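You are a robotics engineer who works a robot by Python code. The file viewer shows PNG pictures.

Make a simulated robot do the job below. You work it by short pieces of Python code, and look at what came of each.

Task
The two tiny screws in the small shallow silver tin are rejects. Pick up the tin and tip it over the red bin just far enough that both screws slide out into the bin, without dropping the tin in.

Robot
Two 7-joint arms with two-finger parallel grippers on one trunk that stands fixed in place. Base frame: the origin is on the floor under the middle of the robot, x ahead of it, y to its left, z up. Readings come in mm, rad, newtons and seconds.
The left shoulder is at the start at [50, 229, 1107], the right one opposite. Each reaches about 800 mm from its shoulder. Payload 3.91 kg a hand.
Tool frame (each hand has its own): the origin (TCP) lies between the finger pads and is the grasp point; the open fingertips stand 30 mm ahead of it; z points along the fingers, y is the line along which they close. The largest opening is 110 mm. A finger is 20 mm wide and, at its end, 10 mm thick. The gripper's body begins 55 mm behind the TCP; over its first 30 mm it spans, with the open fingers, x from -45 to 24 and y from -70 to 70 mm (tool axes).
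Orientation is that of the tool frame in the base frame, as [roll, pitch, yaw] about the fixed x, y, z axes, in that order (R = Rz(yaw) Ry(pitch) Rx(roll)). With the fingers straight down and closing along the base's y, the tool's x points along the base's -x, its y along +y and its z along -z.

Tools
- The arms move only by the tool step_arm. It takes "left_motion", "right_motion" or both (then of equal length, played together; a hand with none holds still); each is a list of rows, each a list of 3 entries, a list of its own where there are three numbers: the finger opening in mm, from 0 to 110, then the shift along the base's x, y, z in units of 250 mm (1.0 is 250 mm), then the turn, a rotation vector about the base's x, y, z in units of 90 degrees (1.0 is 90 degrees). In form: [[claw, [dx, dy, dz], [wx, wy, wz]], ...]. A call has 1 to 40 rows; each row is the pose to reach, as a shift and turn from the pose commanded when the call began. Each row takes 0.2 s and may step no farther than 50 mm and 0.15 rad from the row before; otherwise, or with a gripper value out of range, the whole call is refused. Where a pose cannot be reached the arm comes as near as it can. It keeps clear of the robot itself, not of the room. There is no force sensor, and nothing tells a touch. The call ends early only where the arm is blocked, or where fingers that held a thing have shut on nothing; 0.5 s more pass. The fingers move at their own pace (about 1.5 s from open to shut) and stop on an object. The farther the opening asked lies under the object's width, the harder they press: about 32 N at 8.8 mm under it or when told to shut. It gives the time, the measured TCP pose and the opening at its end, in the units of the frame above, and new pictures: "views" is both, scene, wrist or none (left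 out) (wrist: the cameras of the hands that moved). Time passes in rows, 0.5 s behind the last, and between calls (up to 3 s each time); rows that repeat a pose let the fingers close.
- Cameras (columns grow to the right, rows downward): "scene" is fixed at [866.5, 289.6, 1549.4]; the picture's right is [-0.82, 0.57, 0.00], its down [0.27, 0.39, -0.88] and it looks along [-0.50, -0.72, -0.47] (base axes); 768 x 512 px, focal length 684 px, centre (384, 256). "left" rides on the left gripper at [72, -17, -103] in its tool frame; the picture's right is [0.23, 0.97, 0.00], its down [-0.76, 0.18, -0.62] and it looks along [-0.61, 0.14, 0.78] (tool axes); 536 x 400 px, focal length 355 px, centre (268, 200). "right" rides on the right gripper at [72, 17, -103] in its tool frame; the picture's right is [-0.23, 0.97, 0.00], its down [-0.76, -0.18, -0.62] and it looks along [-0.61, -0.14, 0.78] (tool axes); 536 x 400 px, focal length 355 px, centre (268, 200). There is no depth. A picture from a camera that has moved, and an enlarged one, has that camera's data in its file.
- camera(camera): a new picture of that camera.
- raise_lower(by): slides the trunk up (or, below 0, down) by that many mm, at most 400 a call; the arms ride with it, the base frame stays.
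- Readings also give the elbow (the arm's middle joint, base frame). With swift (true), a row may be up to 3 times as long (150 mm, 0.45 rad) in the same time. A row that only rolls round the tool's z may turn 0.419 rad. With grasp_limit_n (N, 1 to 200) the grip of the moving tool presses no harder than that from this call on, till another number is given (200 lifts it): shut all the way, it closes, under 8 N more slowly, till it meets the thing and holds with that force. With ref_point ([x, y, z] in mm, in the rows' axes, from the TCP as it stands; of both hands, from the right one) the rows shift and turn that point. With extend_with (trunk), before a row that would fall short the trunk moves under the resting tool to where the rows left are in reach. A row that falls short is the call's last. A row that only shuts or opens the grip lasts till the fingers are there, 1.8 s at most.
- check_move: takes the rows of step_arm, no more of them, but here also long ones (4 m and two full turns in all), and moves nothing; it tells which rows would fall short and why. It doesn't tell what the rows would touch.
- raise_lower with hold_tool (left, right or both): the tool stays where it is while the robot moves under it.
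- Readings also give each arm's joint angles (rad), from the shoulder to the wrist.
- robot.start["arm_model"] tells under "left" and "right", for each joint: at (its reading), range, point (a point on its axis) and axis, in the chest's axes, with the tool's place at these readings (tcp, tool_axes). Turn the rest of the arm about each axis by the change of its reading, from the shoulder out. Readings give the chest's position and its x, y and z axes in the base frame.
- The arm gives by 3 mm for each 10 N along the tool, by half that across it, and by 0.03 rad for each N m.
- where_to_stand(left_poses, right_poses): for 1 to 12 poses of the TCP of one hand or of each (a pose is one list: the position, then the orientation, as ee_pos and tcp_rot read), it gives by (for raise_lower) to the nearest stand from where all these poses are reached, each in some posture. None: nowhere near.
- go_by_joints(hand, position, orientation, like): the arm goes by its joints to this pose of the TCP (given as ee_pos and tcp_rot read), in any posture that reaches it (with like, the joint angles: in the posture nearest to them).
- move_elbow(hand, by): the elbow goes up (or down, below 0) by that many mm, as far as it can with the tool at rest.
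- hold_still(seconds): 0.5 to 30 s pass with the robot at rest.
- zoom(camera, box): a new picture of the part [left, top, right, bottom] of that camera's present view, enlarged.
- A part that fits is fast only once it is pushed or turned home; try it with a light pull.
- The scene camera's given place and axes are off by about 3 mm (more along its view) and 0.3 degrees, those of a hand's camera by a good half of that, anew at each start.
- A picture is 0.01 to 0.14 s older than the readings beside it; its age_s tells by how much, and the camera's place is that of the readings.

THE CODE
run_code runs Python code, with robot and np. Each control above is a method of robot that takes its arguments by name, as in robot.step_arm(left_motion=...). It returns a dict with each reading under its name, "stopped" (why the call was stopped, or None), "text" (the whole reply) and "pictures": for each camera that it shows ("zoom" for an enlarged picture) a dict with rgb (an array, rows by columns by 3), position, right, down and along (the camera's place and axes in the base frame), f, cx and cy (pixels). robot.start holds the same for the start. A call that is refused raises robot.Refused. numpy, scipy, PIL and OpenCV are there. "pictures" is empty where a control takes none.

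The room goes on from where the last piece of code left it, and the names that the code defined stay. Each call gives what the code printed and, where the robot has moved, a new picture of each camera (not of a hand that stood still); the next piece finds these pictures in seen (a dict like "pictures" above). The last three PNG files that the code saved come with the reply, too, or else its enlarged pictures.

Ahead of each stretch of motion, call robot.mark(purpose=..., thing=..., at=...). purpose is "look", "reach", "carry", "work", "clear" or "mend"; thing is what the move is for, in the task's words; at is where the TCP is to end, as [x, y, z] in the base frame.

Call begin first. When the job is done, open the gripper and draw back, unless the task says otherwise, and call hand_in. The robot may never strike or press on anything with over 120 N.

Request:
begin()

```text
The code runs in /workdir/runs/start0.
time: 0.0
left_ee_pos: [352.8, -22.3, 1332.4]
left_tcp_rot: [-3.14, 0.003, -3.139]
left_grip_width: 110.2
left_joint angles: [2.658, -0.052, -1.892, 0.866, -0.49, 2.011, -2.15]
left_elbow: [199.0, 192.0, 1376.9]
right_ee_pos: [258.0, -397.5, 1252.0]
right_tcp_rot: [-3.141, 0.0, -3.142]
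right_grip_width: 109.9
right_joint angles: [0.339, 2.248, 0.271, 1.716, 2.388, -2.011, 0.314]
right_elbow: [3.8, -468.3, 1300.9]
trunk travel left (down, up): [-327.0, 176.0]
chest position: [0.4, -0.7, 1106.1]
chest axes: [[1.0, -0.0002, 0.0], [0.0002, 1.0, 0.0], [0.0, 0.0, 1.0]]
at 0 s; pictures: scene, right, left
```

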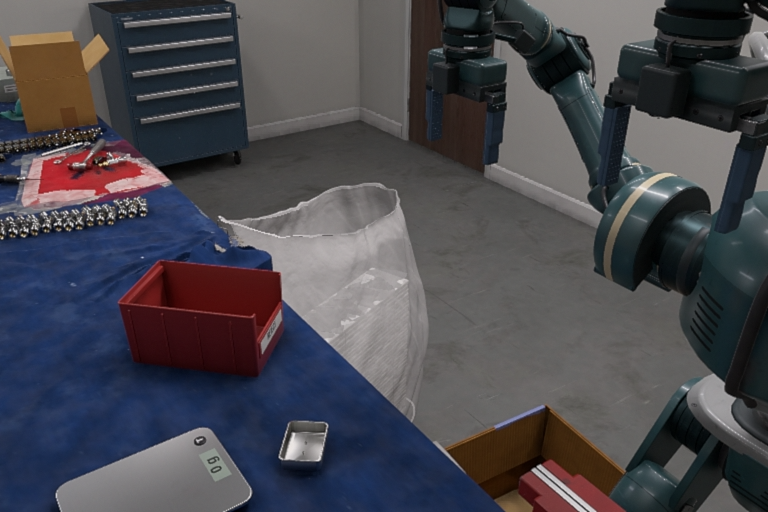

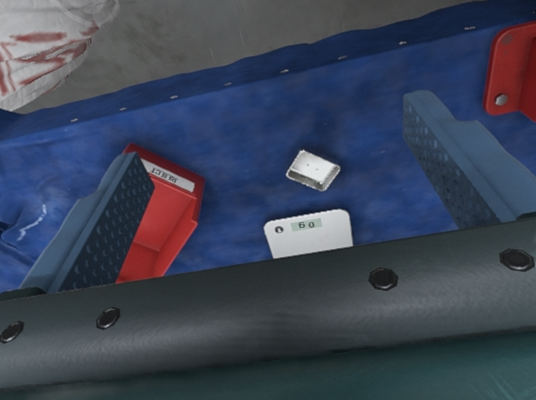

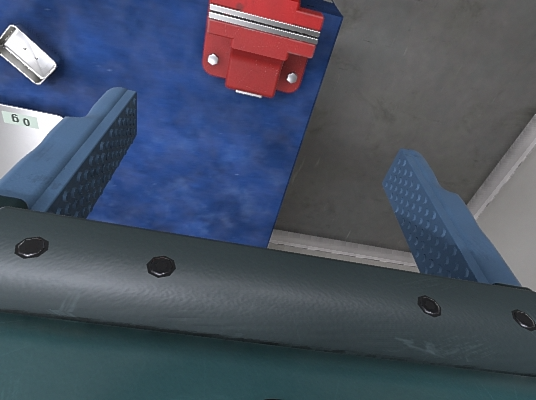

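```python
print(robot.start.keys())
print(robot.start['text'])
print(robot.start['arm_model'])
for k,p in robot.start['pictures'].items():
    print(k,{a:b for a,b in p.items() if a!='rgb'})
z1=robot.zoom(camera='scene',box=[250,400,370,490])
z2=robot.zoom(camera='right',box=[270,135,360,205])
z3=robot.zoom(camera='left',box=[0,10,100,95])
for z in (z1,z2,z3):
    print(z['text']); p=z['pictures']['zoom']; print({a:b for a,b in p.items() if a!='rgb'},p['rgb'].shape)
```

```text
dict_keys(['stopped', 'text', 'time', 'left_ee_pos', 'left_tcp_rot', 'left_grip_width', 'left_joint angles', 'left_elbow', 'right_ee_pos', 'right_tcp_rot', 'right_grip_width', 'right_joint angles', 'right_elbow', 'trunk travel left (down, up)', 'chest position', 'chest axes', 'pictures', 'arm_model'])
time: 0.0
left_ee_pos: [352.8, -22.3, 1332.4]
left_tcp_rot: [-3.14, 0.003, -3.139]
left_grip_width: 110.2
left_joint angles: [2.658, -0.052, -1.892, 0.866, -0.49, 2.011, -2.15]
left_elbow: [199.0, 192.0, 1376.9]
right_ee_pos: [258.0, -397.5, 1252.0]
right_tcp_rot: [-3.141, 0.0, -3.142]
right_grip_width: 109.9
right_joint angles: [0.339, 2.248, 0.271, 1.716, 2.388, -2.011, 0.314]
right_elbow: [3.8, -468.3, 1300.9]
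trunk travel left (down, up): [-327.0, 176.0]
chest position: [0.4, -0.7, 1106.1]
chest axes: [[1.0, -0.0002, 0.0], [0.0002, 1.0, 0.0], [0.0, 0.0, 1.0]]
{'left': {'at': [2.65814, -0.05271, -1.89246, 0.86568, -0.49079, 2.00992, -2.15059], 'range': [[-1.15192, 2.96706], [-0.40143, 2.56563], [-2.56563, 2.56563], [0.03491, 2.51327], [-2.86234, 2.86234], [-2.00713, 2.00713], [-3.00197, 3.00197]], 'point': [[50.0, 164.6, 0.0], [50.0, 229.0, 0.0], [93.2, 224.1, 82.2], [199.1, 193.7, 270.3], [250.4, 132.7, 327.2], [351.7, -21.5, 414.4], [351.8, -21.6, 359.4]], 'axis': [[0.0, -1.0, 0.0], [-0.8854, 0.0, 0.4649], [-0.4643, 0.0527, -0.8841], [0.8477, 0.3157, -0.4263], [-0.4963, 0.7556, -0.4274], [0.8359, 0.5489, -0.0003], [-0.0011, 0.0022, 1.0]], 'slides': [False, False, False, False, False, False, False], 'tcp': [351.9, -21.9, 224.4], 'tool_axes': [[-1.0, -0.0012, -0.0011], [-0.0012, 1.0, -0.0022], [0.0011, -0.0022, -1.0]]}, 'right': {'at': [0.33894, 2.24816, 0.27018, 1.71618, 2.38831, -2.0101, 0.31329], 'range': [[-1.15192, 2.96706], [-0.40143, 2.56563], [-2.56563, 2.56563], [0.03491, 2.51327], [-2.86234, 2.86234], [-2.00713, 2.00713], [-3.00197, 3.00197]], 'point': [[50.0, -164.6, 0.0], [50.0, -229.0, 0.0], [30.6, -301.5, 55.0], [2.2, -467.2, 193.5], [83.2, -455.4, 247.6], [258.8, -398.6, 334.4], [258.8, -398.6, 279.4]], 'axis': [[0.0, -1.0, 0.0], [-0.9431, 0.0, -0.3325], [-0.2084, -0.7793, 0.591], [-0.5014, 0.6039, 0.6195], [0.8611, 0.2784, 0.4255], [0.3079, -0.9514, -0.0006], [0.0001, 0.0007, -1.0]], 'slides': [False, False, False, False, False, False, False], 'tcp': [258.8, -398.5, 144.4], 'tool_axes': [[-1.0, 0.0003, -0.0001], [0.0003, 1.0, 0.0007], [0.0001, 0.0007, -1.0]]}}
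scene {'position': array([ 866.5,  289.6, 1549.4]), 'right': array([-0.8213,  0.5705,  0.    ]), 'down': array([ 0.2688,  0.387 , -0.882 ]), 'along': array([-0.5032, -0.7244, -0.4712]), 'f': 684.1, 'cx': 384.0, 'cy': 256.0, 'age_s': 0.071}
right {'position': array([ 186.3, -381.7, 1354.3]), 'right': array([2.261e-01, 9.741e-01, 1.000e-04]), 'down': array([ 0.7623, -0.177 ,  0.6225]), 'along': array([ 0.6065, -0.1407, -0.7825]), 'f': 354.6, 'cx': 268.0, 'cy': 200.0, 'age_s': 0.026}
left {'position': array([ 279.4,  -38.9, 1434.4]), 'right': array([-0.229 ,  0.9734, -0.0014]), 'down': array([0.7594, 0.1796, 0.6254]), 'along': array([ 0.609 ,  0.1422, -0.7803]), 'f': 354.6, 'cx': 268.0, 'cy': 200.0, 'age_s': 0.056}
5.69 times; it has an f, cx and cy of its own
{'position': array([ 866.5,  289.6, 1549.4]), 'right': array([-0.8213,  0.5705,  0.    ]), 'down': array([ 0.2688,  0.387 , -0.882 ]), 'along': array([-0.5032, -0.7244, -0.4712]), 'f': 3891.5, 'cx': 805.0, 'cy': -819.2, 'age_s': 0.071} (512, 768, 3)
5.71 times; it has an f, cx and cy of its own
{'position': array([ 186.3, -381.7, 1354.3]), 'right': array([2.261e-01, 9.741e-01, 1.000e-04]), 'down': array([ 0.7623, -0.177 ,  0.6225]), 'along': array([ 0.6065, -0.1407, -0.7825]), 'f': 2026.1, 'cx': -0.6, 'cy': 371.4, 'age_s': 0.026} (400, 536, 3)
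4.71 times; it has an f, cx and cy of its own
{'position': array([ 279.4,  -38.9, 1434.4]), 'right': array([-0.229 ,  0.9734, -0.0014]), 'down': array([0.7594, 0.1796, 0.6254]), 'along': array([ 0.609 ,  0.1422, -0.7803]), 'f': 1668.5, 'cx': 1261.2, 'cy': 894.1, 'age_s': 0.056} (400, 536, 3)
at 0 s; pictures: 002_zoom.png, 003_zoom.png, 004_zoom.png
```

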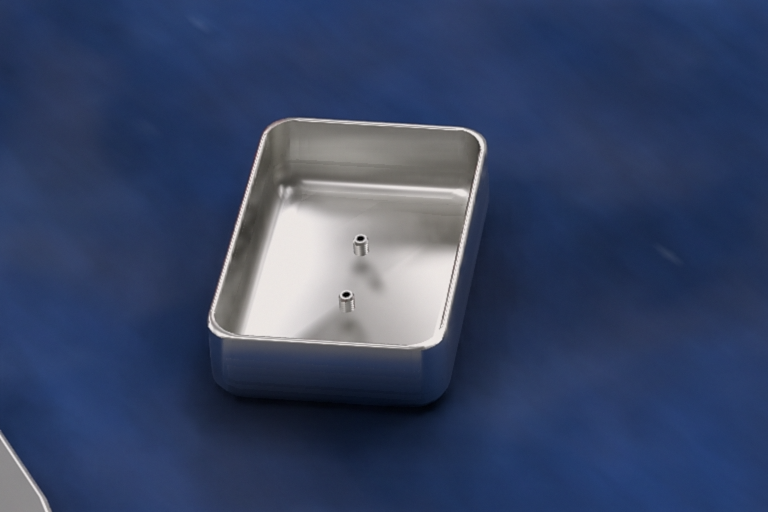

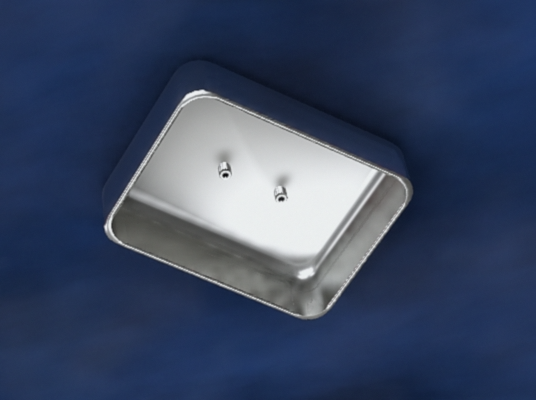

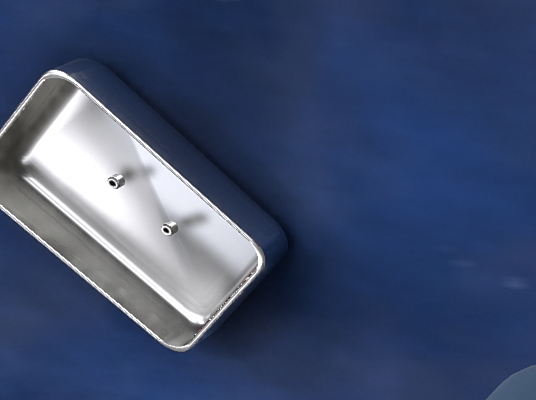

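```python
from PIL import Image, ImageDraw
def ray(p,u,v):
    d=p['along']+p['right']*(u-p['cx'])/p['f']+p['down']*(v-p['cy'])/p['f']
    return np.array(p['position'],float), d/np.linalg.norm(d)
def tri(obs):
    A=np.zeros((3,3));b=np.zeros(3)
    rs=[ray(*o) for o in obs]
    for o,d in rs:
        M=np.eye(3)-np.outer(d,d);A+=M;b+=M@o
    x=np.linalg.solve(A,b)
    return x,[round(float(np.linalg.norm(np.cross(x-o,d))),1) for o,d in rs]
def proj(p,X):
    X=np.atleast_2d(X)-p['position']
    z=X@p['along']
    return np.c_[p['cx']+p['f']*(X@p['right'])/z,p['cy']+p['f']*(X@p['down'])/z]
def onz(p,u,v,z):
    o,d=ray(p,u,v);return o+d*(z-o[2])/d[2]
S,Rr,L=[z['pictures']['zoom'] for z in (z1,z2,z3)]
print(tri([(S,361,238),(Rr,225,174),(L,113,183)]))
print(tri([(S,346,294),(Rr,281,198),(L,167,229)]))
for a,b in (((S,361,238),(Rr,225,174)),((S,361,238),(L,113,183)),((L,113,183),(Rr,225,174))): print(tri([a,b]))
zb=robot.zoom(camera='scene',box=[105,245,305,385])
zb2=robot.zoom(camera='right',box=[70,130,230,290])
zb3=robot.zoom(camera='scene',box=[0,230,480,512])
```

```text
(array([ 530.96447236, -389.53212045,  837.40575151]), [4.6, 2.8, 5.4])
(array([ 543.48054517, -374.30226656,  837.17831827]), [4.7, 2.7, 5.4])
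(array([ 529.13746531, -392.42555075,  838.53423767]), [2.2, 2.2])
(array([ 532.05606796, -384.82607979,  843.32409881]), [4.1, 4.1])
(array([ 537.48500619, -391.29136238,  823.89389761]), [0.5, 0.5])
at 0 s; pictures: 005_zoom.png, 006_zoom.png, 007_zoom.png
```

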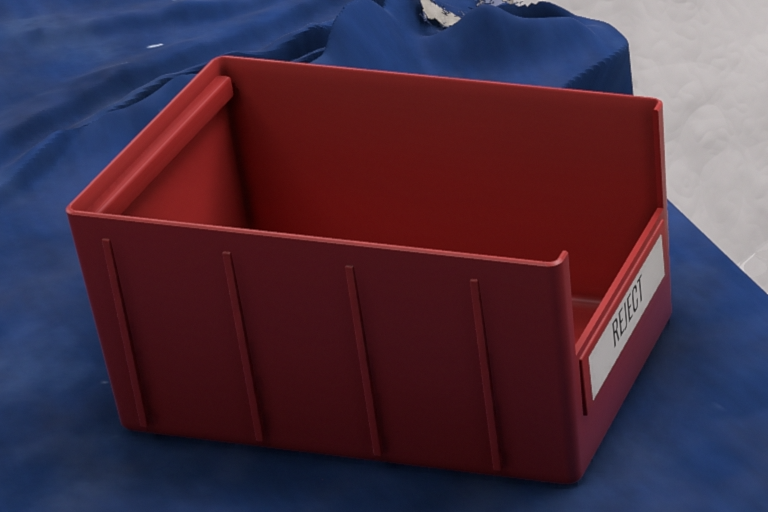

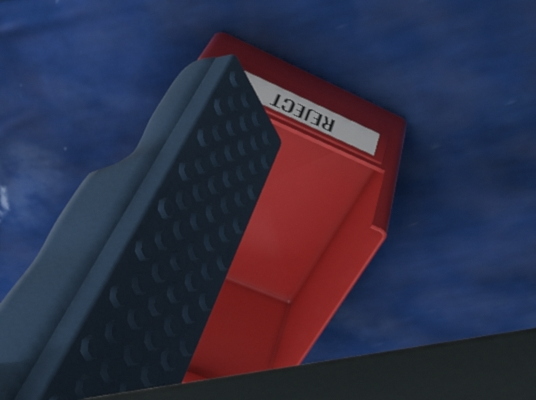

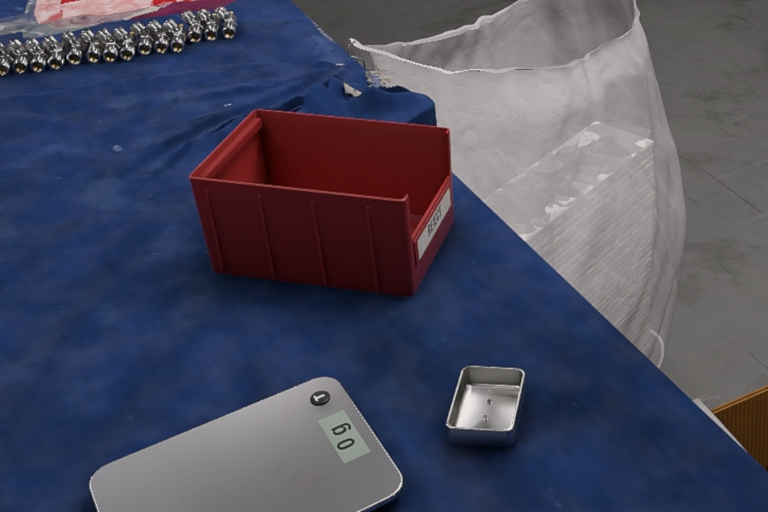

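```python
SB,RB,SW=[z['pictures']['zoom'] for z in (zb,zb2,zb3)]
print('top NR',tri([(SB,560,264),(RB,386,236)]))
print('bot NR',tri([(SB,577,484),(RB,405,118)]))
print('bot FR',tri([(SB,671,320),(RB,218,33)]))
print('label',tri([(SB,588,360),(RB,374,155)]),tri([(SB,593,400),(RB,380,132)]))
for z in (915,925,935):
    P=np.array([onz(SB,*q,z) for q in [(68,211),(220,57),(661,100),(560,264)]])
    print(z,P.round(0).tolist(),np.linalg.norm(P-np.roll(P,1,0),axis=1).round(1))
# tin rim virtual corners
def isect(l1,l2):
    h=lambda l:np.cross([*l[0],1],[*l[1],1])
    x=np.cross(h(l1),h(l2));return x[:2]/x[2]
ls=[((262,140),(212,315)),((295,119),(462,128)),((485,152),(443,330)),((230,337),(415,347))]
lr=[((125,246),(295,315)),((108,220),(180,105)),((212,95),(400,177)),((409,202),(328,308))]
C=[]
for i in range(4):
    a=isect(ls[i],ls[(i+1)%4]);b=isect(lr[i],lr[(i+1)%4])
    x=tri([(S,*a),(Rr,*b)]);C.append(x[0]);print(x)
C=np.array(C);print(C.mean(0),np.linalg.norm(C-np.roll(C,1,0),axis=1))
d=C[3]-C[0]+C[2]-C[1];print(np.degrees(np.arctan2(d[1],d[0])))
```

```text
top NR (array([ 518.7563029 , -570.45079711,  955.51013203]), [1.6, 1.6])
bot NR (array([ 517.91883248, -577.10227864,  831.11315097]), [3.1, 3.1])
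bot FR (array([ 421.98631674, -673.97229986,  830.84909052]), [0.7, 0.7])
label (array([ 503.84045187, -584.69563226,  890.13974844]), [2.6, 2.6]) (array([ 502.75406163, -584.56269071,  867.0114787 ]), [3.4, 3.4])
915 [[668.0, -808.0, 915.0], [557.0, -918.0, 915.0], [386.0, -743.0, 915.0], [495.0, -632.0, 915.0]] [246.9 156.6 245.  155.8]
925 [[671.0, -791.0, 925.0], [562.0, -899.0, 925.0], [394.0, -727.0, 925.0], [501.0, -617.0, 925.0]] [243.  154.1 241.1 153.3]
935 [[674.0, -773.0, 935.0], [567.0, -880.0, 935.0], [401.0, -710.0, 935.0], [507.0, -603.0, 935.0]] [239.1 151.6 237.3 150.9]
(array([ 533.64043859, -432.80431562,  851.44201401]), [2.1, 2.1])
(array([ 488.38017217, -396.28246964,  851.61675762]), [1.6, 1.6])
(array([ 538.00743725, -336.27697513,  851.29918216]), [2.1, 2.1])
(array([ 582.44928776, -373.14974729,  850.44041599]), [2.0, 2.0])
[ 535.61933394 -384.62837692  851.19959244] [77.08420382 58.15812484 77.86928576 57.75306816]
50.55821593204821
at 0 s; pictures: none, as the robot has not moved
```

```python
from scipy.spatial.transform import Rotation as Rot, Slerp
BIN=np.array([onz(SB,*q,955) for q in [(68,211),(220,57),(661,100),(560,264)]]);print(BIN.round(0),BIN.mean(0))
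print('scale',[onz(SW,*q,845).round(0) for q in [(85,478),(328,373),(408,487)]])
Z=np.array([0,0,1.])
def toolR(psi,a):
    psi,a=np.radians([psi,a]);u=np.array([np.cos(psi),np.sin(psi),0])
    z=np.sin(a)*u-np.cos(a)*Z;x=np.cos(a)*u+np.sin(a)*Z
    return Rot.from_matrix(np.c_[x,np.cross(z,x),z])
def U(psi): return np.array([np.cos(np.radians(psi)),np.sin(np.radians(psi)),0])
def rows(poses,p0,R0):
    return [[float(g),((np.array(p)-p0)/250).tolist(),((R*R0.inv()).as_rotvec()/(np.pi/2)).tolist()] for g,p,R in poses]
p0=np.array(robot.start['right_ee_pos']);R0=Rot.from_euler('xyz',robot.start['right_tcp_rot'])
tc=np.array([535.6,-384.6,829])
for name,psi,a,psi2 in (('D',230.5,45,160),('D',230.5,35,160),('E',50.5,50,110),('E',50.5,50,134)):
    g=tc-U(psi)*25+Z*32
    Rg=toolR(psi,a)
    lipT=Rg.inv().apply(tc+U(psi)*39+Z*22-g)
    lip=np.array([540,-695,985.])
    P=[(90,(p0+g)/2+Z*40,toolR((180+psi)/2,a/2)),(90,g+Z*70,Rg),(90,g,Rg),(55,g+Z*170,Rg)]
    for th in (0,30,60,90,110,130):
        R=toolR(psi2,a-th);P.append((55,lip+Z*(25 if th==0 else 0)-R.apply(lipT),R))
    r=robot.check_move(right_motion=rows(P,p0,R0));print(name,psi,a,psi2,r['text'])
```

```text
[[ 681. -739.  955.]
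 [ 577. -842.  955.]
 [ 416. -678.  955.]
 [ 519. -574.  955.]] [ 548.03899096 -708.0952188   955.        ]
scale [array([ 854., -500.,  845.]), array([ 640., -505.,  845.]), array([ 638., -338.,  845.])]
D 230.5 45 160 right hand would fall short: row 2, 3, 4, 5, 6, 7, 8 (row 2: joint 1, 2 at its end (1 is at the shoulder); short by 82.0 mm and 0.227 rad; another posture of the arm reaches the last pose; with extend_with the robot looks for a place from which the rows are in reach)
D 230.5 35 160 right hand would fall short: row 2, 3, 4, 5, 6, 7 (row 2: joint 1, 2 at its end (1 is at the shoulder); short by 57.0 mm and 0.14 rad; another posture of the arm reaches the last pose; with extend_with the robot looks for a place from which the rows are in reach)
E 50.5 50 110 right hand would fall short: row 3, 5, 6, 7, 8 (row 3: joint 1, 5 at its end (1 is at the shoulder); short by 13.0 mm and 0.0 rad; another posture of the arm reaches the last pose; with extend_with the robot looks for a place from which the rows are in reach)
E 50.5 50 134 right hand would fall short: row 3, 5, 6, 7, 8 (row 3: joint 1, 5 at its end (1 is at the shoulder); short by 13.0 mm and 0.0 rad; another posture of the arm reaches the last pose; with extend_with the robot looks for a place from which the rows are in reach)
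at 0 s; pictures: scene
```

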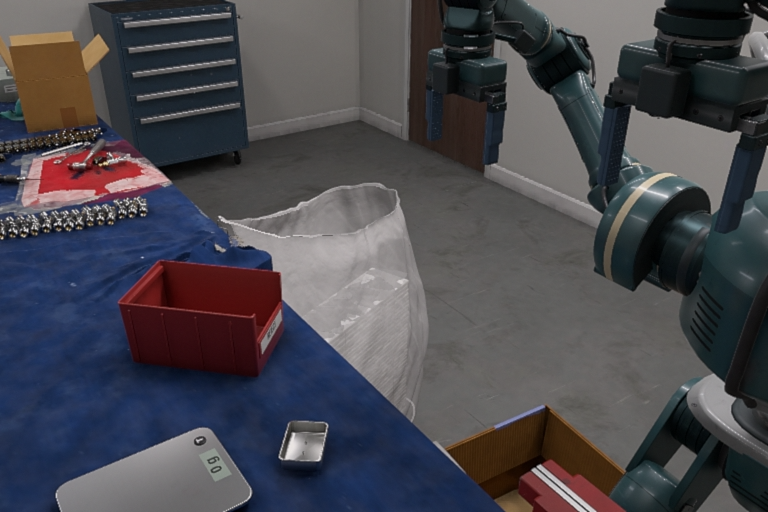

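```python
from scipy.optimize import least_squares
M=robot.start['arm_model']['right']
q0=np.array(M['at']);lim=np.array(M['range']);PT=np.array(M['point']);AX=np.array(M['axis']);AX/=np.linalg.norm(AX,axis=1)[:,None]
chest=np.array(robot.start['chest position'])
def rod(a,t):
    K=np.array([[0,-a[2],a[1]],[a[2],0,-a[0]],[-a[1],a[0],0]]);return np.eye(3)+np.sin(t)*K+(1-np.cos(t))*K@K
def fk(q,dz=0,full=False):
    R=np.eye(3);t=chest+Z*dz;pts=[]
    for i in range(7):
        pts.append(R@PT[i]+t)
        Ri=rod(AX[i],q[i]-q0[i]);t=t+R@(PT[i]-Ri@PT[i]);R=R@Ri
    p=R@np.array(M['tcp'])+t;Rt=R@np.array(M['tool_axes']).T
    return (p,Rt,np.array(pts)) if full else (p,Rt)
def ik(p,R,qs,dz=0,w=0.5,margin=0.03):
    Rm=R.as_matrix()
    def f(q):
        a,b=fk(q,dz);return np.r_[a-p,300*Rot.from_matrix(b@Rm.T).as_rotvec(),w*(q-qs)]
    s=least_squares(f,np.clip(qs,lim[:,0]+margin+1e-3,lim[:,1]-margin-1e-3),bounds=(lim[:,0]+margin,lim[:,1]-margin),max_nfev=60)
    return s.x,np.linalg.norm(s.fun[:6])
np.set_printoptions(precision=2,suppress=True,linewidth=160)
print(fk(q0),fk(np.zeros(7),full=True))
rng=np.random.default_rng(0)
def sols(p,R,dz=0,n=30):
    out=[]
    for i in range(n):
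        q,e=ik(p,R,rng.uniform(lim[:,0],lim[:,1]),dz,w=0.05)
        if e<1: out.append(q)
    return sorted(out,key=lambda q:(np.sign(q[5]),q[2]))
for name,psi,a in (('D',230.5,45),('E',50.5,50)):
    g=tc-U(psi)*25+Z*32
    print(name)
    for q in sols(g,toolR(psi,a)): print(q,fk(q,0,True)[2][3].round(0))
```

```text
(array([ 259.2, -399.2, 1250.5]), array([[-1.,  0.,  0.],
       [ 0.,  1.,  0.],
       [-0.,  0., -1.]])) (array([  50.39, -229.62,  306.15]), array([[-1., -0.,  0.],
       [-0.,  1.,  0.],
       [-0.,  0., -1.]]), array([[  50.4 , -165.3 , 1106.1 ],
       [  50.4 , -229.7 , 1106.1 ],
       [  50.39, -229.71, 1013.05],
       [  70.38, -229.66,  796.15],
       [  50.36, -229.68,  700.1 ],
       [  50.39, -229.62,  496.15],
       [  50.38, -229.65,  441.15]]))
D
[ 1.54  0.27 -2.2   0.55  1.64 -1.85 -0.68] [ 353. -298. 1086.]
[ 1.44  0.32 -1.77  0.55  1.23 -1.96 -0.69] [ 348. -308. 1062.]
[ 1.42  0.32 -1.71  0.55  1.17 -1.98 -0.7 ] [ 347. -309. 1059.]
[ 1.42  0.32 -1.71  0.55  1.17 -1.98 -0.7 ] [ 347. -309. 1059.]
[ 1.17 -0.12  0.68  0.55 -1.4  -1.92 -1.26] [ 342. -205. 1001.]
[ 1.52 -0.18  2.08  0.55 -2.72 -1.6  -1.09] [ 357. -190. 1079.]
[ 1.54 -0.17  2.2   0.55 -2.83 -1.59 -1.06] [ 358. -194. 1086.]
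[ 1.6   0.22 -2.5   0.55 -1.23  1.77  2.45] [ 356. -286. 1099.]
[ 1.42  0.32 -1.71  0.55 -1.97  1.98  2.44] [ 347. -309. 1059.]
[ 1.42  0.32 -1.71  0.55 -1.97  1.98  2.44] [ 347. -309. 1059.]
[ 1.42  0.32 -1.71  0.55 -1.97  1.98  2.44] [ 347. -309. 1059.]
[ 1.14 -0.07  0.45  0.55  1.97  1.98  1.9 ] [ 339. -218.  993.]
[ 1.2  -0.14  0.8   0.55  1.62  1.88  1.88] [ 343. -200. 1006.]
[ 1.61 -0.1   2.54  0.55 -0.01  1.58  2.18] [ 360. -209. 1101.]
E
[ 1.84  1.25 -2.35  1.42  2.81 -0.68  1.62] [ 161. -520. 1122.]
[ 1.64  1.3  -2.06  1.42  2.63 -0.71  1.73] [ 152. -523. 1103.]
[ 1.47  1.31 -1.85  1.42  2.53 -0.74  1.79] [ 147. -525. 1091.]
[ 1.4   1.32 -1.76  1.42  2.5  -0.75  1.82] [ 145. -525. 1086.]
[ 0.97  1.31 -1.21  1.42  2.28 -0.83  1.93] [ 136. -524. 1056.]
[ 0.5   1.18 -0.52  1.42  1.97 -1.    2.07] [ 127. -512. 1001.]
[ 0.48  1.16 -0.48  1.42  1.94 -1.02  2.08] [ 127. -510.  997.]
[ 0.39  1.07 -0.29  1.42  1.81 -1.11  2.11] [ 127. -499.  971.]
[ 0.34  0.85  0.02  1.42  1.54 -1.34  2.14] [ 138. -463.  921.]
[-0.98  2.18  0.13  1.42 -2.7  -0.7   1.11] [ 210. -483. 1188.]
[ 0.37  0.67  0.22  1.42  1.34 -1.52  2.11] [ 156. -426.  890.]
[ 0.59  0.27  0.67  1.42  0.76 -1.92  1.88] [ 227. -323.  868.]
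[ 0.63  0.21  0.75  1.42  0.65 -1.97  1.82] [ 240. -308.  873.]
[ 1.73  0.09  2.19  1.42 -1.23 -1.61  0.71] [ 356. -273. 1144.]
[ 1.85  0.18  2.35  1.42 -1.4  -1.46  0.67] [ 345. -300. 1175.]
[ 1.9   0.24  2.43  1.42 -1.49 -1.38  0.66] [ 337. -316. 1188.]
[ 1.69  1.29 -2.13  1.42 -0.47  0.7  -1.43] [ 153. -523. 1108.]
[ 1.65  1.3  -2.08  1.42 -0.5   0.71 -1.41] [ 152. -523. 1104.]
[ 1.62  1.3  -2.04  1.42 -0.52  0.71 -1.4 ] [ 151. -524. 1102.]
[ 1.14  1.32 -1.43  1.42 -0.77  0.79 -1.25] [ 139. -525. 1069.]
[ 1.07  1.32 -1.34  1.42 -0.81  0.8  -1.24] [ 138. -525. 1064.]
[ 1.06  1.32 -1.32  1.42 -0.81  0.81 -1.23] [ 137. -525. 1063.]
[ 0.36  0.98 -0.15  1.42 -1.44  1.2  -1.01] [ 130. -486.  949.]
[ 0.48  0.42  0.48  1.42 -2.13  1.77 -1.13] [ 194. -366.  867.]
[ 1.88  0.21  2.4   1.42  1.69  1.42 -2.48] [ 341. -309. 1183.]
at 0 s; pictures: none, as the robot has not moved
```

```python
def pourR(psi2,phi,th,a):
    ax=np.cross(Z,U(psi2+phi))
    return Rot.from_rotvec(ax*np.radians(th))*toolR(psi2,a)
psi=50.5;a=50
g=tc-U(psi)*30+Z*30;Rg=toolR(psi,a)
qg,e=ik(g,Rg,np.array([0.5,1.18,-0.52,1.42,1.97,-1.,2.07]));print(qg,e)
lip=np.array([560,-720,985.])
def track(P,q,dz=0,n=4):
    Q=[];E=[]
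    for (pa,Ra),(pb,Rb) in zip(P[:-1],P[1:]):
        for s in np.linspace(0,1,n+1)[1:]:
            q,e=ik(pa+(pb-pa)*s,Rot.from_rotvec((Rb*Ra.inv()).as_rotvec()*s)*Ra,q,dz);Q.append(q);E.append(e)
    return np.array(Q),np.array(E)
for psi2,phi in ((134,0),(100,0),(70,0),(50,0),(50,45),(20,45),(0,45),(-20,45),(-20,60),(-40,60),(-40,-60),(-70,-45)):
    lipT=Rg.inv().apply(tc+U(psi)*37+U(psi+90)*27*np.sign(phi)+Z*22-g)
    P=[(g,Rg),(g+Z*170,Rg)]
    for th in (0,30,60,90,110,130):
        R=pourR(psi2,phi,th,a);P.append((lip+Z*(25 if th==0 else 0)-R.apply(lipT),R))
    Q,E=track(P,qg)
    print(psi2,phi,'err',E.max().round(1),'travel',np.abs(np.diff(Q,axis=0)).sum(0),'margin',np.minimum(Q-lim[:,0],lim[:,1]-Q).min(0))
    print('     ',Q[7],Q[-1],'toolz',P[-2][1].apply([0,0,1]))
```

```text
[ 0.48  1.19 -0.51  1.42  1.98 -1.    2.05] 6.222474198586482e-05
134 0 err 280.3 travel [1.76 0.57 3.6  1.59 3.73 2.71 3.13] margin [1.1  1.16 0.03 0.03 0.03 0.03 0.64]
      [ 1.8   0.83 -2.54  0.18  2.44 -1.98  0.11] [ 1.45  0.76 -1.02  0.06  0.45 -0.2   0.66] toolz [ 0.6  -0.62 -0.5 ]
100 0 err 246.1 travel [1.42 1.12 1.49 2.41 2.19 1.83 3.03] margin [1.15 1.1  0.63 0.1  0.77 0.04 0.64]
      [ 1.69  0.99 -1.42  0.13  1.88 -1.97  0.79] [ 1.7   1.04 -1.94  1.13  0.32 -1.43  1.75] toolz [ 0.15 -0.85 -0.5 ]
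70 0 err 177.9 travel [1.52 1.09 0.91 1.41 1.99 1.2  1.94] margin [1.19 0.89 1.21 0.1  0.88 0.16 0.64]
      [ 1.6   1.07 -0.73  0.13  1.49 -1.81  1.21] [ 1.48  0.49 -1.35  0.13 -0.01 -1.49  1.62] toolz [-0.3  -0.81 -0.5 ]
50 0 err 120.4 travel [1.53 0.95 0.91 1.41 2.1  0.89 1.38] margin [1.2  0.89 1.34 0.1  0.88 0.26 0.64]
      [ 1.57  1.09 -0.55  0.13  1.42 -1.68  1.44] [ 1.49  0.49 -1.22  0.13 -0.12 -1.71  1.67] toolz [-0.56 -0.66 -0.5 ]
50 45 err 141.8 travel [2.13 1.15 0.65 2.79 2.34 1.64 2.74] margin [1.24 1.17 1.61 0.1  0.88 0.24 0.64]
      [ 1.56  1.08 -0.48  0.13  1.35 -1.63  1.45] [ 0.84  1.39 -0.96  1.51 -0.18 -1.01  2.27] toolz [ 0.61 -0.74 -0.29]
20 45 err 49.9 travel [1.63 0.87 1.15 2.41 2.12 1.05 1.53] margin [1.24 1.26 1.13 0.1  0.88 0.46 0.64]
      [ 1.56  1.11 -0.62  0.13  1.48 -1.41  1.77] [ 1.34  1.   -1.44  1.08 -0.08 -1.52  2.26] toolz [ 0.16 -0.94 -0.29]
0 45 err 8.9 travel [1.37 1.18 1.15 1.78 2.07 0.91 0.63] margin [1.4  0.88 1.02 0.1  0.88 0.49 0.59]
      [ 1.21  1.24 -0.56  0.56  1.57 -1.2   2.27] [ 1.44  0.48 -1.55  0.13  0.01 -1.42  2.27] toolz [-0.18 -0.94 -0.29]
-20 45 err 80.8 travel [2.06 1.51 2.04 1.41 2.5  1.79 1.59] margin [1.29 0.87 1.5  0.1  0.88 0.37 0.03]
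      [ 0.51  1.21  0.16  1.13  1.08 -1.15  2.97] [ 1.42  0.47 -1.06  0.13 -0.43 -1.64  2.22] toolz [-0.49 -0.82 -0.29]
-20 60 err 0.0 travel [1.43 1.35 2.17 1.06 2.48 1.59 1.39] margin [1.66 0.98 1.38 0.46 0.88 0.39 0.03]
      [ 0.51  1.21  0.16  1.13  1.08 -1.15  2.97] [ 1.28  0.64 -1.19  0.49 -0.41 -1.55  2.42] toolz [-0.14 -0.98 -0.14]
-40 60 err 120.1 travel [2.26 1.33 1.26 1.79 3.   2.96 0.99] margin [0.03 0.03 2.03 0.42 0.03 0.33 0.03]
      [-0.44  2.3  -0.5   1.32  2.83 -0.14  2.97] [-1.12  2.54  0.22  1.    1.08 -1.68  2.82] toolz [-0.46 -0.87 -0.14]
-40 -60 err 258.3 travel [4.   1.37 4.16 1.62 1.3  1.79 0.84] margin [0.36 1.05 0.03 0.03 0.03 0.43 0.03]
      [ 2.01  1.01 -2.54  0.54  2.37 -0.73  2.97] [ 0.88  1.01 -0.46  0.06  2.83 -1.57  2.97] toolz [ 0.78  0.61 -0.14]
-70 -45 err 290.5 travel [3.66 1.49 4.24 1.74 1.43 2.06 0.84] margin [0.53 1.1  0.03 0.03 0.03 0.62 0.03]
      [ 1.68  0.84 -2.54  0.06  2.66 -0.78  2.97] [ 0.87  0.97 -0.38  0.06  2.83 -1.39  2.97] toolz [ 0.82  0.49 -0.29]
at 0 s; pictures: none, as the robot has not moved
```

```python
zh=robot.zoom(camera='scene',box=[370,0,580,180])
zh2=robot.zoom(camera='scene',box=[520,0,768,250])
ims=[]
for z,hand in ((zh,'right'),(zh2,'left')):
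    p=z['pictures']['zoom'];im=Image.fromarray(np.clip((p['rgb']/255.)**0.6*255,0,255).astype('uint8'));d=ImageDraw.Draw(im)
    pp=np.array(robot.start[hand+'_ee_pos']);RR=Rot.from_euler('xyz',robot.start[hand+'_tcp_rot'])
    for zz in (-55,-85):
        uv=proj(p,pp+RR.apply([[-45,-70,zz],[24,-70,zz],[24,70,zz],[-45,70,zz],[-45,-70,zz]]));d.line([tuple(x) for x in uv],fill='yellow')
    for X in ([72,17 if hand=='right' else -17,-103],[0,0,0],[0,55,30],[0,-55,30],[0,0,-135]):
        u,v=proj(p,pp+RR.apply(X))[0];d.ellipse([u-3,v-3,u+3,v+3],fill='red')
    im.save(hand+'_hand.png')
for a in (40,45):
  psi=-39.5
  def toolD(psi,a): return toolR(psi,a)*Rot.from_euler('z',np.pi)
  g=tc-U(psi)*27+Z*32;Rg=toolD(psi,a)
  def pourD(az,phi,th,a):
    R=Rot.from_rotvec(np.cross(Z,U(phi))*np.radians(th))*toolD(0,a)
    z=R.apply([0,0,1]);return Rot.from_euler('z',np.radians(az)-np.arctan2(z[1],z[0]))*R
  lipT=Rg.inv().apply(tc+U(psi)*27+U(psi+90)*36+Z*22-g)
  lip=np.array([550,-712,985.])
  P=[(100,g+Z*70-U(psi)*50,Rg),(100,g,Rg),(75,g+Z*170,Rg)]
  for th in (0,20,40,60,80,100,110,120,130,140):
    R=pourD(-44,60,th,a);P.append((75,lip+Z*(25 if th==0 else 0)-R.apply(lipT),R))
  print(robot.check_move(right_motion=rows(P,p0,R0))['text'])
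  Q,E=track([(p0,R0)]+[(p,R) for _,p,R in P],q0)
  print(E.max());print(np.c_[Q[3::4],[fk(q,0,True)[2][3] for q in Q[3::4]]])
```

```text
every row is in reach
0.0018135727070232388
[[  -0.74    2.43    0.4     2.12    1.08   -1.05    2.1   225.74 -426.42 1270.49]
 [  -0.99    2.44    0.39    1.9     0.93   -0.92    2.14  262.32 -423.47 1224.47]
 [  -0.54    2.39    0.43    1.92    1.38   -1.07    1.68  185.83 -434.96 1295.82]
 [  -0.44    1.92    0.2     1.22    1.53   -0.86    0.69  114.97 -519.79 1196.34]
 [  -0.72    1.99    0.38    0.94    1.81   -0.91   -0.13  151.98 -509.72 1194.05]
 [  -0.82    2.03    0.47    0.83    1.84   -0.88   -0.78  168.7  -503.6  1192.42]
 [  -0.66    1.98    0.35    1.04    1.53   -0.7    -0.92  144.21 -511.92 1195.63]
 [  -0.49    1.86    0.24    1.31    0.87   -0.61   -0.66  112.14 -525.06 1179.69]
 [  -0.52    1.71    0.29    1.49    0.17   -0.71   -0.39   91.46 -535.8  1139.06]
 [  -0.62    1.7     0.3     1.53   -0.13   -0.8    -0.22   92.81 -536.21 1132.97]
 [  -0.75    1.75    0.3     1.53   -0.35   -0.94   -0.05  106.15 -533.61 1137.64]
 [  -0.92    1.84    0.31    1.49   -0.47   -1.13    0.07  131.56 -527.15 1143.59]
 [  -1.11    1.94    0.32    1.42   -0.51   -1.32    0.12  163.67 -516.7  1141.66]]
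every row is in reach
0.0020013330981481212
[[  -0.78    2.42    0.42    2.15    0.96   -1.14    2.19  231.35 -427.63 1262.78]
 [  -1.02    2.44    0.41    1.93    0.8    -1.01    2.24  265.7  -424.34 1216.68]
 [  -0.55    2.38    0.43    1.98    1.25   -1.1     1.79  187.13 -436.87 1292.79]
 [  -0.35    1.89    0.11    1.3     1.39   -0.79    0.81  103.41 -523.13 1193.04]
 [  -0.6     1.96    0.28    1.06    1.69   -0.83    0.05  135.49 -514.44 1196.36]
 [  -0.72    2.01    0.38    0.94    1.77   -0.83   -0.59  154.64 -507.73 1197.19]
 [  -0.62    1.98    0.29    1.08    1.53   -0.69   -0.81  141.23 -511.29 1200.56]
 [  -0.47    1.91    0.16    1.31    0.94   -0.59   -0.61  115.95 -520.67 1192.74]
 [  -0.46    1.76    0.2     1.49    0.26   -0.7    -0.39   95.21 -533.5  1152.6 ]
 [  -0.54    1.73    0.23    1.53   -0.03   -0.78   -0.26   94.74 -535.   1142.02]
 [  -0.68    1.76    0.24    1.54   -0.27   -0.9    -0.11  105.24 -533.12 1143.47]
 [  -0.84    1.84    0.26    1.52   -0.41   -1.07   -0.    127.58 -527.48 1148.97]
 [  -1.02    1.93    0.28    1.46   -0.46   -1.26    0.06  157.72 -517.99 1148.96]]
at 0 s; pictures: scene, right_hand.png, left_hand.png
```

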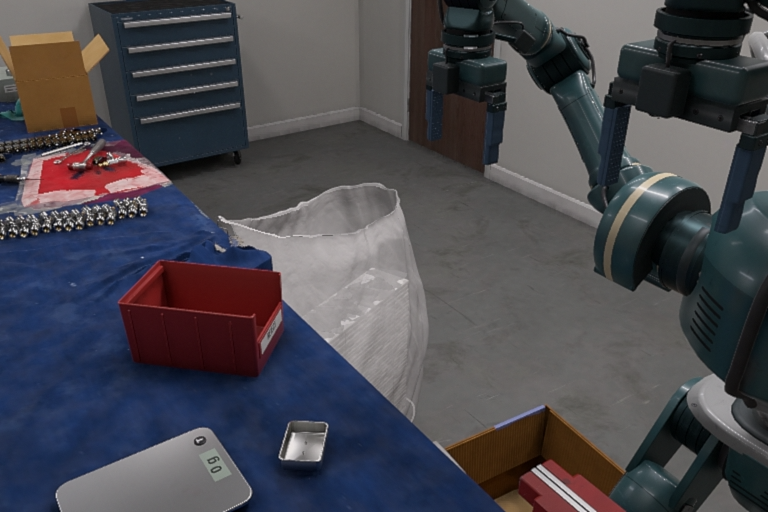

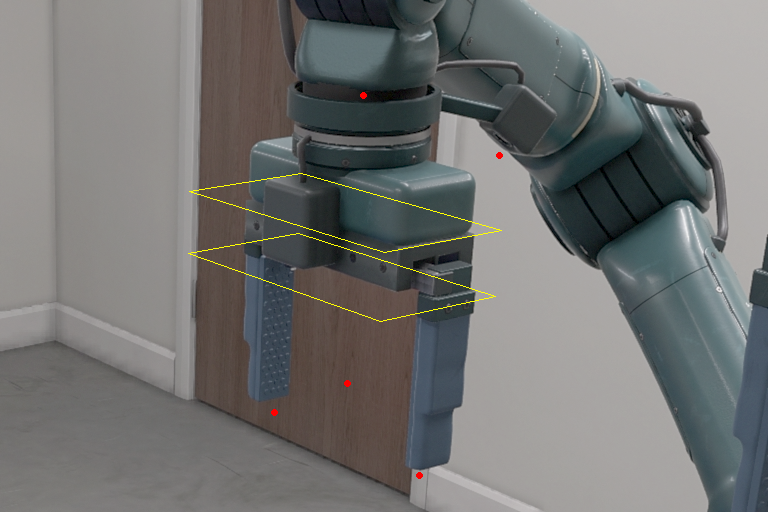

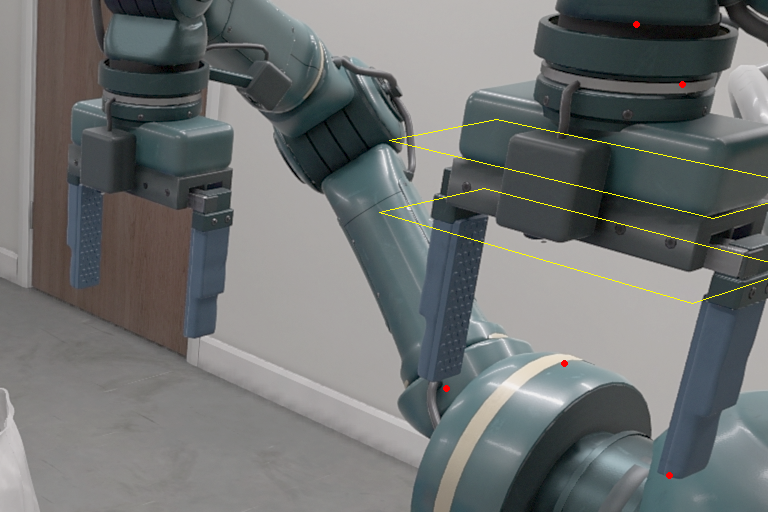

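```python
a=40;psi=-39.5
Rg=toolD(psi,a);zg=Rg.apply([0,0,1])
g=tc-U(psi)*25+Z*34
pre=g-zg*85
def ease(n):
    t=np.linspace(0,1,n+1)[1:];return t*t*(3-2*t)
def bez(C,s):
    C=[np.array(c,float) for c in C]
    while len(C)>1: C=[x+(y-x)*s for x,y in zip(C[:-1],C[1:])]
    return C[0]
def rint(Ra,Rb,s): return Rot.from_rotvec((Rb*Ra.inv()).as_rotvec()*s)*Ra
cmd=[p0.copy(),R0]
def play(P,**k):
    r=robot.step_arm(right_motion=rows(P,*cmd),**k)
    cmd[0]=np.array(P[-1][1]);cmd[1]=P[-1][2]
    Rm=Rot.from_euler('xyz',r['right_tcp_rot'])
    print('stopped',r['stopped'],'t',r['time'],'pos',r['right_ee_pos'],'err',np.array(r['right_ee_pos'])-cmd[0],np.degrees((Rm*cmd[1].inv()).as_rotvec()),'grip',r['right_grip_width'])
    print(r['right_joint angles'],r['right_elbow'],r['chest position'])
    return r
P=[(110-10*s,bez([p0,pre-zg*110,pre],s),rint(R0,Rg,s)) for s in ease(17)]
print(robot.check_move(right_motion=rows(P,*cmd))['text'])
robot.mark(purpose='reach',thing='small shallow silver tin',at=g.tolist())
r1=play(P)
print(r1['text'])
```

```text
every row is in reach
stopped None t 3.8 pos [475.2, -334.5, 927.3] err [ 1.05 -0.56 -0.81] [-0.23 -0.1   0.12] grip 99.9
[-0.785, 2.379, 0.45, 2.119, 1.044, -1.103, 2.084] [223.8, -435.9, 1257.0] [0.4, -0.7, 1106.3]
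time: 3.8
left_ee_pos: [352.9, -22.2, 1332.4]
left_tcp_rot: [-3.14, 0.003, -3.139]
left_grip_width: 110.2
left_joint angles: [2.658, -0.052, -1.892, 0.866, -0.49, 2.009, -2.15]
left_elbow: [199.0, 192.0, 1376.9]
right_ee_pos: [475.2, -334.5, 927.3]
right_tcp_rot: [-3.139, 0.702, 2.456]
right_grip_width: 99.9
right_joint angles: [-0.785, 2.379, 0.45, 2.119, 1.044, -1.103, 2.084]
right_elbow: [223.8, -435.9, 1257.0]
right joints allow a turn about the tool's z of: [1.047, -5.061]
trunk travel left (down, up): [-327.0, 176.0]
chest position: [0.4, -0.7, 1106.3]
chest axes: [[1.0, 0.0, 0.0], [0.0, 1.0, -0.0001], [0.0, 0.0001, 1.0]]
at 4 s; pictures: scene, right
```

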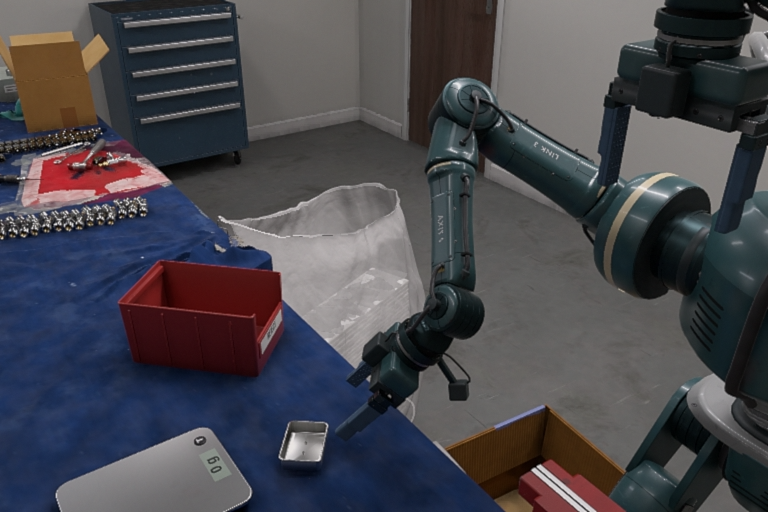

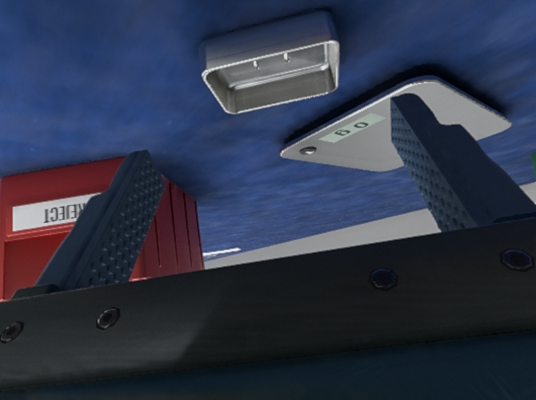

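```python
R2=robot.zoom(camera='right',box=[185,0,355,127])['pictures']['zoom']
S2=robot.zoom(camera='scene',box=[260,345,440,480])['pictures']['zoom']
RB2=robot.zoom(camera='right',box=[0,135,220,300])['pictures']['zoom']
```

```text
at 4 s; pictures: 021_zoom.png, 022_zoom.png, 023_zoom.png
```

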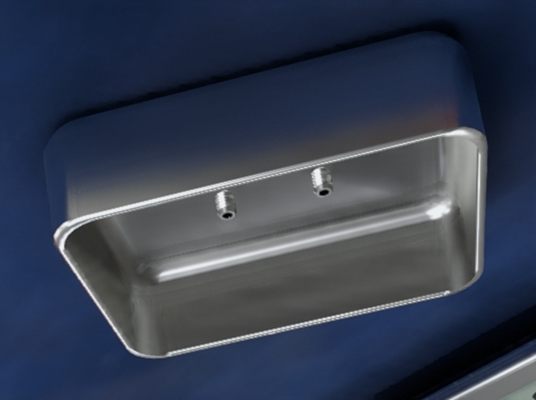

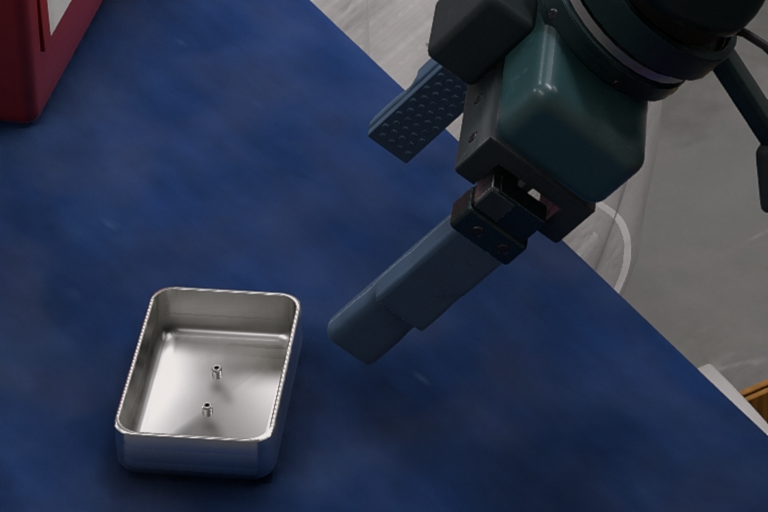

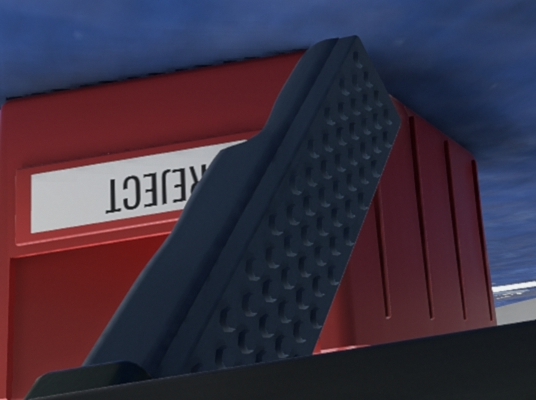

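```python
def adj(p,x):
    B=np.c_[p['right'],p['down'],p['along']];B2=B@Rot.from_rotvec(x[3:6]).as_matrix()
    q=dict(p);q['position']=p['position']+B@x[:3];q['right'],q['down'],q['along']=B2.T;return q
pm=np.array(r1['right_ee_pos']);Rm=Rot.from_euler('xyz',r1['right_tcp_rot'])
# sides: 0 far long(+u), 1 right short(-v), 2 near long(-u), 3 left short(+v)
l2=[((175,353),(445,294)),((62,252),(128,345)),((85,219),(450,132)),((483,155),(480,270))]
ZH=zh['pictures']['zoom']
def res(x):
    cs,cr,cl=x[0:6],x[6:12],x[12:18];cx,cy,zr,yaw,Lh,Wh=x[18:24];A=x[24:27];B=np.r_[x[27:29],x[26]];ft=x[29]
    out=[*(cs/[3,3,5,.005,.005,.005]),*(cr/[1.7,1.7,2.5,.003,.003,.003]),*(cl/[1.7,1.7,2.5,.003,.003,.003]),(ft-30)/1.]
    c=np.array([cx,cy,zr]);u=U(yaw);v=U(yaw+90)
    sides=[(c+u*Wh,v),(c-v*Lh,u),(c-u*Wh,v),(c+v*Lh,u)]
    for p,cc,ll in ((S,cs,ls),(Rr,cr,lr),(R2,cr,l2)):
        q=adj(p,cc)
        for (o,d),l in zip(sides,ll):
            e=proj(q,[o-d*20,o+d*20]);t=e[1]-e[0];n=np.array([-t[1],t[0]])/np.linalg.norm(t)
            out+=[(np.array(w)-e[0])@n/1.2 for w in l]
    for p,cc,X,uv,s in ((S,cs,A,(361,238),1),(Rr,cr,A,(225,174),1),(L,cl,A,(113,183),1),(R2,cr,A,(227,214),1),(S,cs,B,(346,294),1),(Rr,cr,B,(281,198),1),(L,cl,B,(167,229),1),(R2,cr,B,(324,192),1),
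        (S2,cs,pm+Rm.apply([-10,-50,ft]),(368,135),4),(S2,cs,pm+Rm.apply([10,-50,ft]),(406,162),4),
        (RB2,cr,pm+Rm.apply([10,-50,ft]),(357,36),4),(RB2,cr,pm+Rm.apply([-10,-50,ft]),(401,125),4),
        (ZH,cs,p0+R0.apply([0,-55,ft]),(275,399),3),(ZH,cs,p0+R0.apply([0,65,ft]),(434,467),4)):
        out+=list((proj(adj(p,cc),X)[0]-uv)/s)
    return np.array(out)
x0=np.r_[np.zeros(18),535.6,-384.6,851,-39.5,38.7,29,531,-389,835,543,-374,30]
s=least_squares(res,x0,x_scale='jac');X=s.x
print(X[:18].reshape(3,6)*[1,1,1,57.3,57.3,57.3]);print(X[18:]);print(s.fun.round(1))
print(np.sqrt(np.diag(np.linalg.inv(s.jac.T@s.jac)))[18:])
cs,cr=X[0:6],X[6:12]
print('bin bot NR',tri([(adj(SB,cs),577,484),(adj(RB,cr),405,118)]),'FR',tri([(adj(SB,cs),671,320),(adj(RB,cr),218,33),(adj(RB2,cr),3,100)]),'top',tri([(adj(SB,cs),560,264),(adj(RB,cr),386,236)]))
# tin's foot: silhouette of near wall
c=X[18:21];u=U(X[21]);v=U(X[21]+90)
for p,uv,n,h in ((adj(R2,cr),(250,74),-u,X[23]),(adj(S,cs),(320,401),v,X[22])):
    o,d=ray(p,*uv);t=((c+n*(h+.4)-o)@n)/(d@n);print('foot',o+d*t,np.degrees(np.arctan2(-d[2],-d@n)))
```

```text
[[ 0.37  2.03 -6.45 -0.35 -0.05 -0.15]
 [ 1.51 -1.93 -0.3  -0.18 -0.11 -0.02]
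 [-0.46 -0.51 -1.32  0.07 -0.1   0.03]]
[ 540.07 -382.94  842.12  -39.27   39.17   29.2   533.66 -390.78  829.23  546.39 -375.36   29.14]
[ 0.1  0.7 -1.3 -1.2 -0.2 -0.5  0.9 -1.1 -0.1 -1.1 -0.6 -0.1 -0.3 -0.3 -0.5  0.4 -0.6  0.2 -0.9  0.4 -0.6 -0.4  0.1 -1.5  0.8 -0.7  0.4  0.6 -0.1 -0.3  0.4
  0.5 -0.  -1.1  0.5 -0.3  0.   0.5 -0.5 -0.3  0.6  0.3  0.1  0.2  0.4  0.   0.5  0.2 -0.6 -0.   0.4  0.6  0.4 -0.2  0.7 -0.2  0.6 -0.4 -0.3 -0.6  0.2 -0.1
  0.6  0.1 -0.4  0.5 -0.5  0.1 -0.7  0.1 -0.3]
[0.64 1.04 0.75 0.19 0.17 0.14 0.65 1.06 0.78 0.68 1.06 0.8 ]
bin bot NR (array([ 522.44, -578.5 ,  820.52]), [0.3, 0.3]) FR (array([ 424.98, -677.11,  820.06]), [2.6, 2.0, 0.9]) top (array([ 523.13, -571.55,  947.04]), [1.1, 1.1])
foot [ 518.04 -363.11  822.09] 37.908403160462676
foot [ 566.39 -353.35  822.45] 46.36468788823742
at 4 s; pictures: none, as the robot has not moved
```

```python
psi=float(X[21]);tc=np.array([X[18],X[19],820.])
Rg=toolD(psi,a);zg=Rg.apply([0,0,1])
g=tc-U(psi)*22.5+Z*33.5
pa,Ra=cmd
P=[(100,bez([pa,g-zg*40,g],s),rint(Ra,Rg,s)) for s in ease(8)]
robot.mark(purpose='reach',thing='small shallow silver tin',at=g.tolist())
r2=play(P)
za=robot.zoom(camera='scene',box=[255,390,405,490])
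zc=robot.zoom(camera='right',box=[100,40,460,300])
```

```text
stopped None t 5.9 pos [523.0, -370.7, 851.3] err [ 0.35 -2.   -2.2 ] [-0.12 -0.04  0.04] grip 99.9
[-1.051, 2.409, 0.449, 1.85, 0.911, -0.937, 2.098] [265.1, -429.8, 1208.2] [0.4, -0.7, 1106.2]
at 6 s; pictures: scene, right, 025_zoom.png, 026_zoom.png
```

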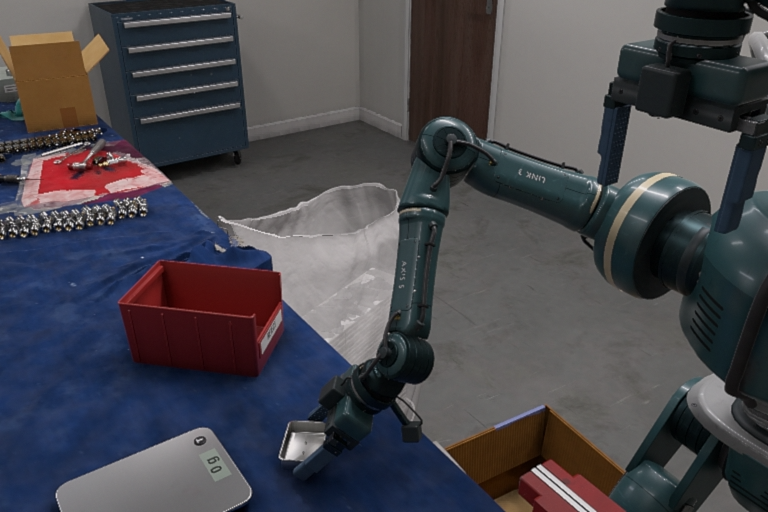

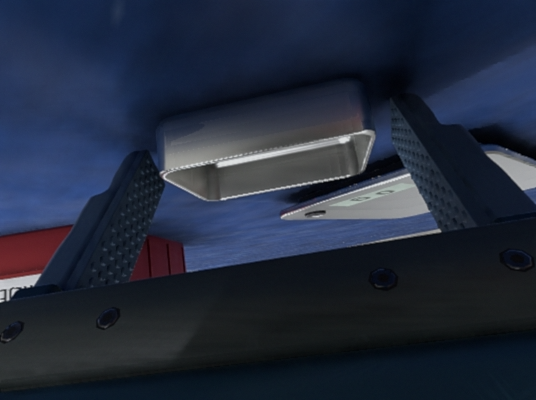

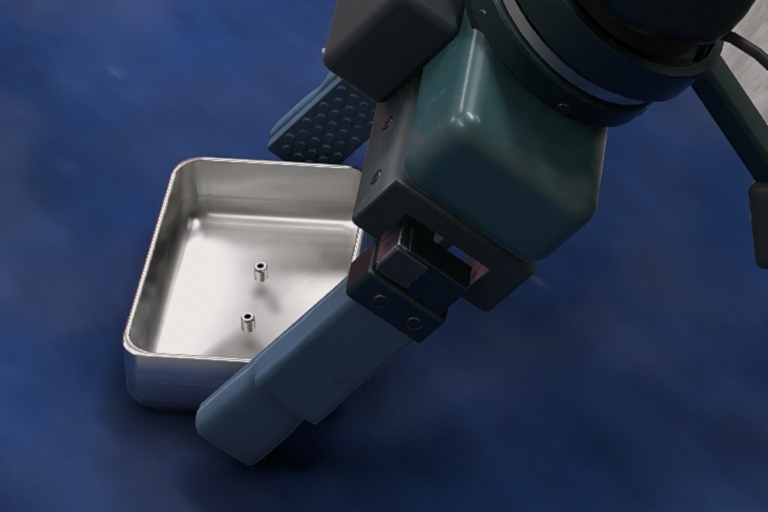

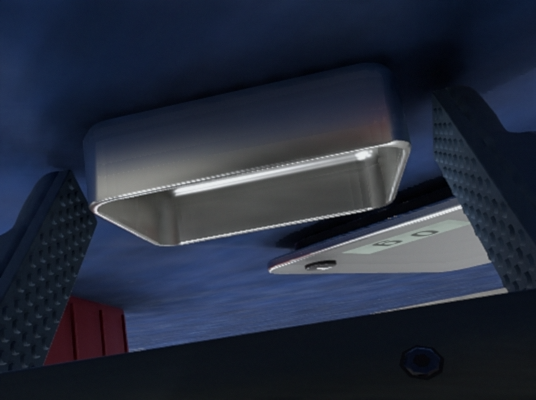

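```python
robot.mark(purpose='reach',thing='small shallow silver tin',at=g.tolist())
r3=play([(0,cmd[0],cmd[1])],grasp_limit_n=15)
za=robot.zoom(camera='scene',box=[255,390,405,490])
zc=robot.zoom(camera='right',box=[100,40,460,300])
BIN=np.array([onz(adj(SB,cs),*q,946) for q in [(68,211),(220,57),(661,100),(560,264)]]);print(BIN,BIN.mean(0),np.linalg.norm(BIN-np.roll(BIN,1,0),axis=1))
d=BIN[0]+BIN[1]-BIN[2]-BIN[3];baz=np.degrees(np.arctan2(d[1],d[0]));print(baz)
```

```text
stopped None t 7.5 pos [523.0, -370.7, 851.2] err [ 0.35 -2.   -2.3 ] [-0.12 -0.04  0.04] grip 79.3
[-1.051, 2.409, 0.449, 1.85, 0.909, -0.937, 2.098] [264.0, -428.7, 1205.6] [0.4, -0.7, 1106.2]
[[ 686.25 -735.95  946.  ]
 [ 582.3  -838.72  946.  ]
 [ 420.4  -675.07  946.  ]
 [ 522.47 -571.25  946.  ]] [ 552.85 -705.25  946.  ] [232.27 146.18 230.2  145.6 ]
-45.23304900700118
at 8 s; pictures: scene, right, 029_zoom.png, 030_zoom.png
```

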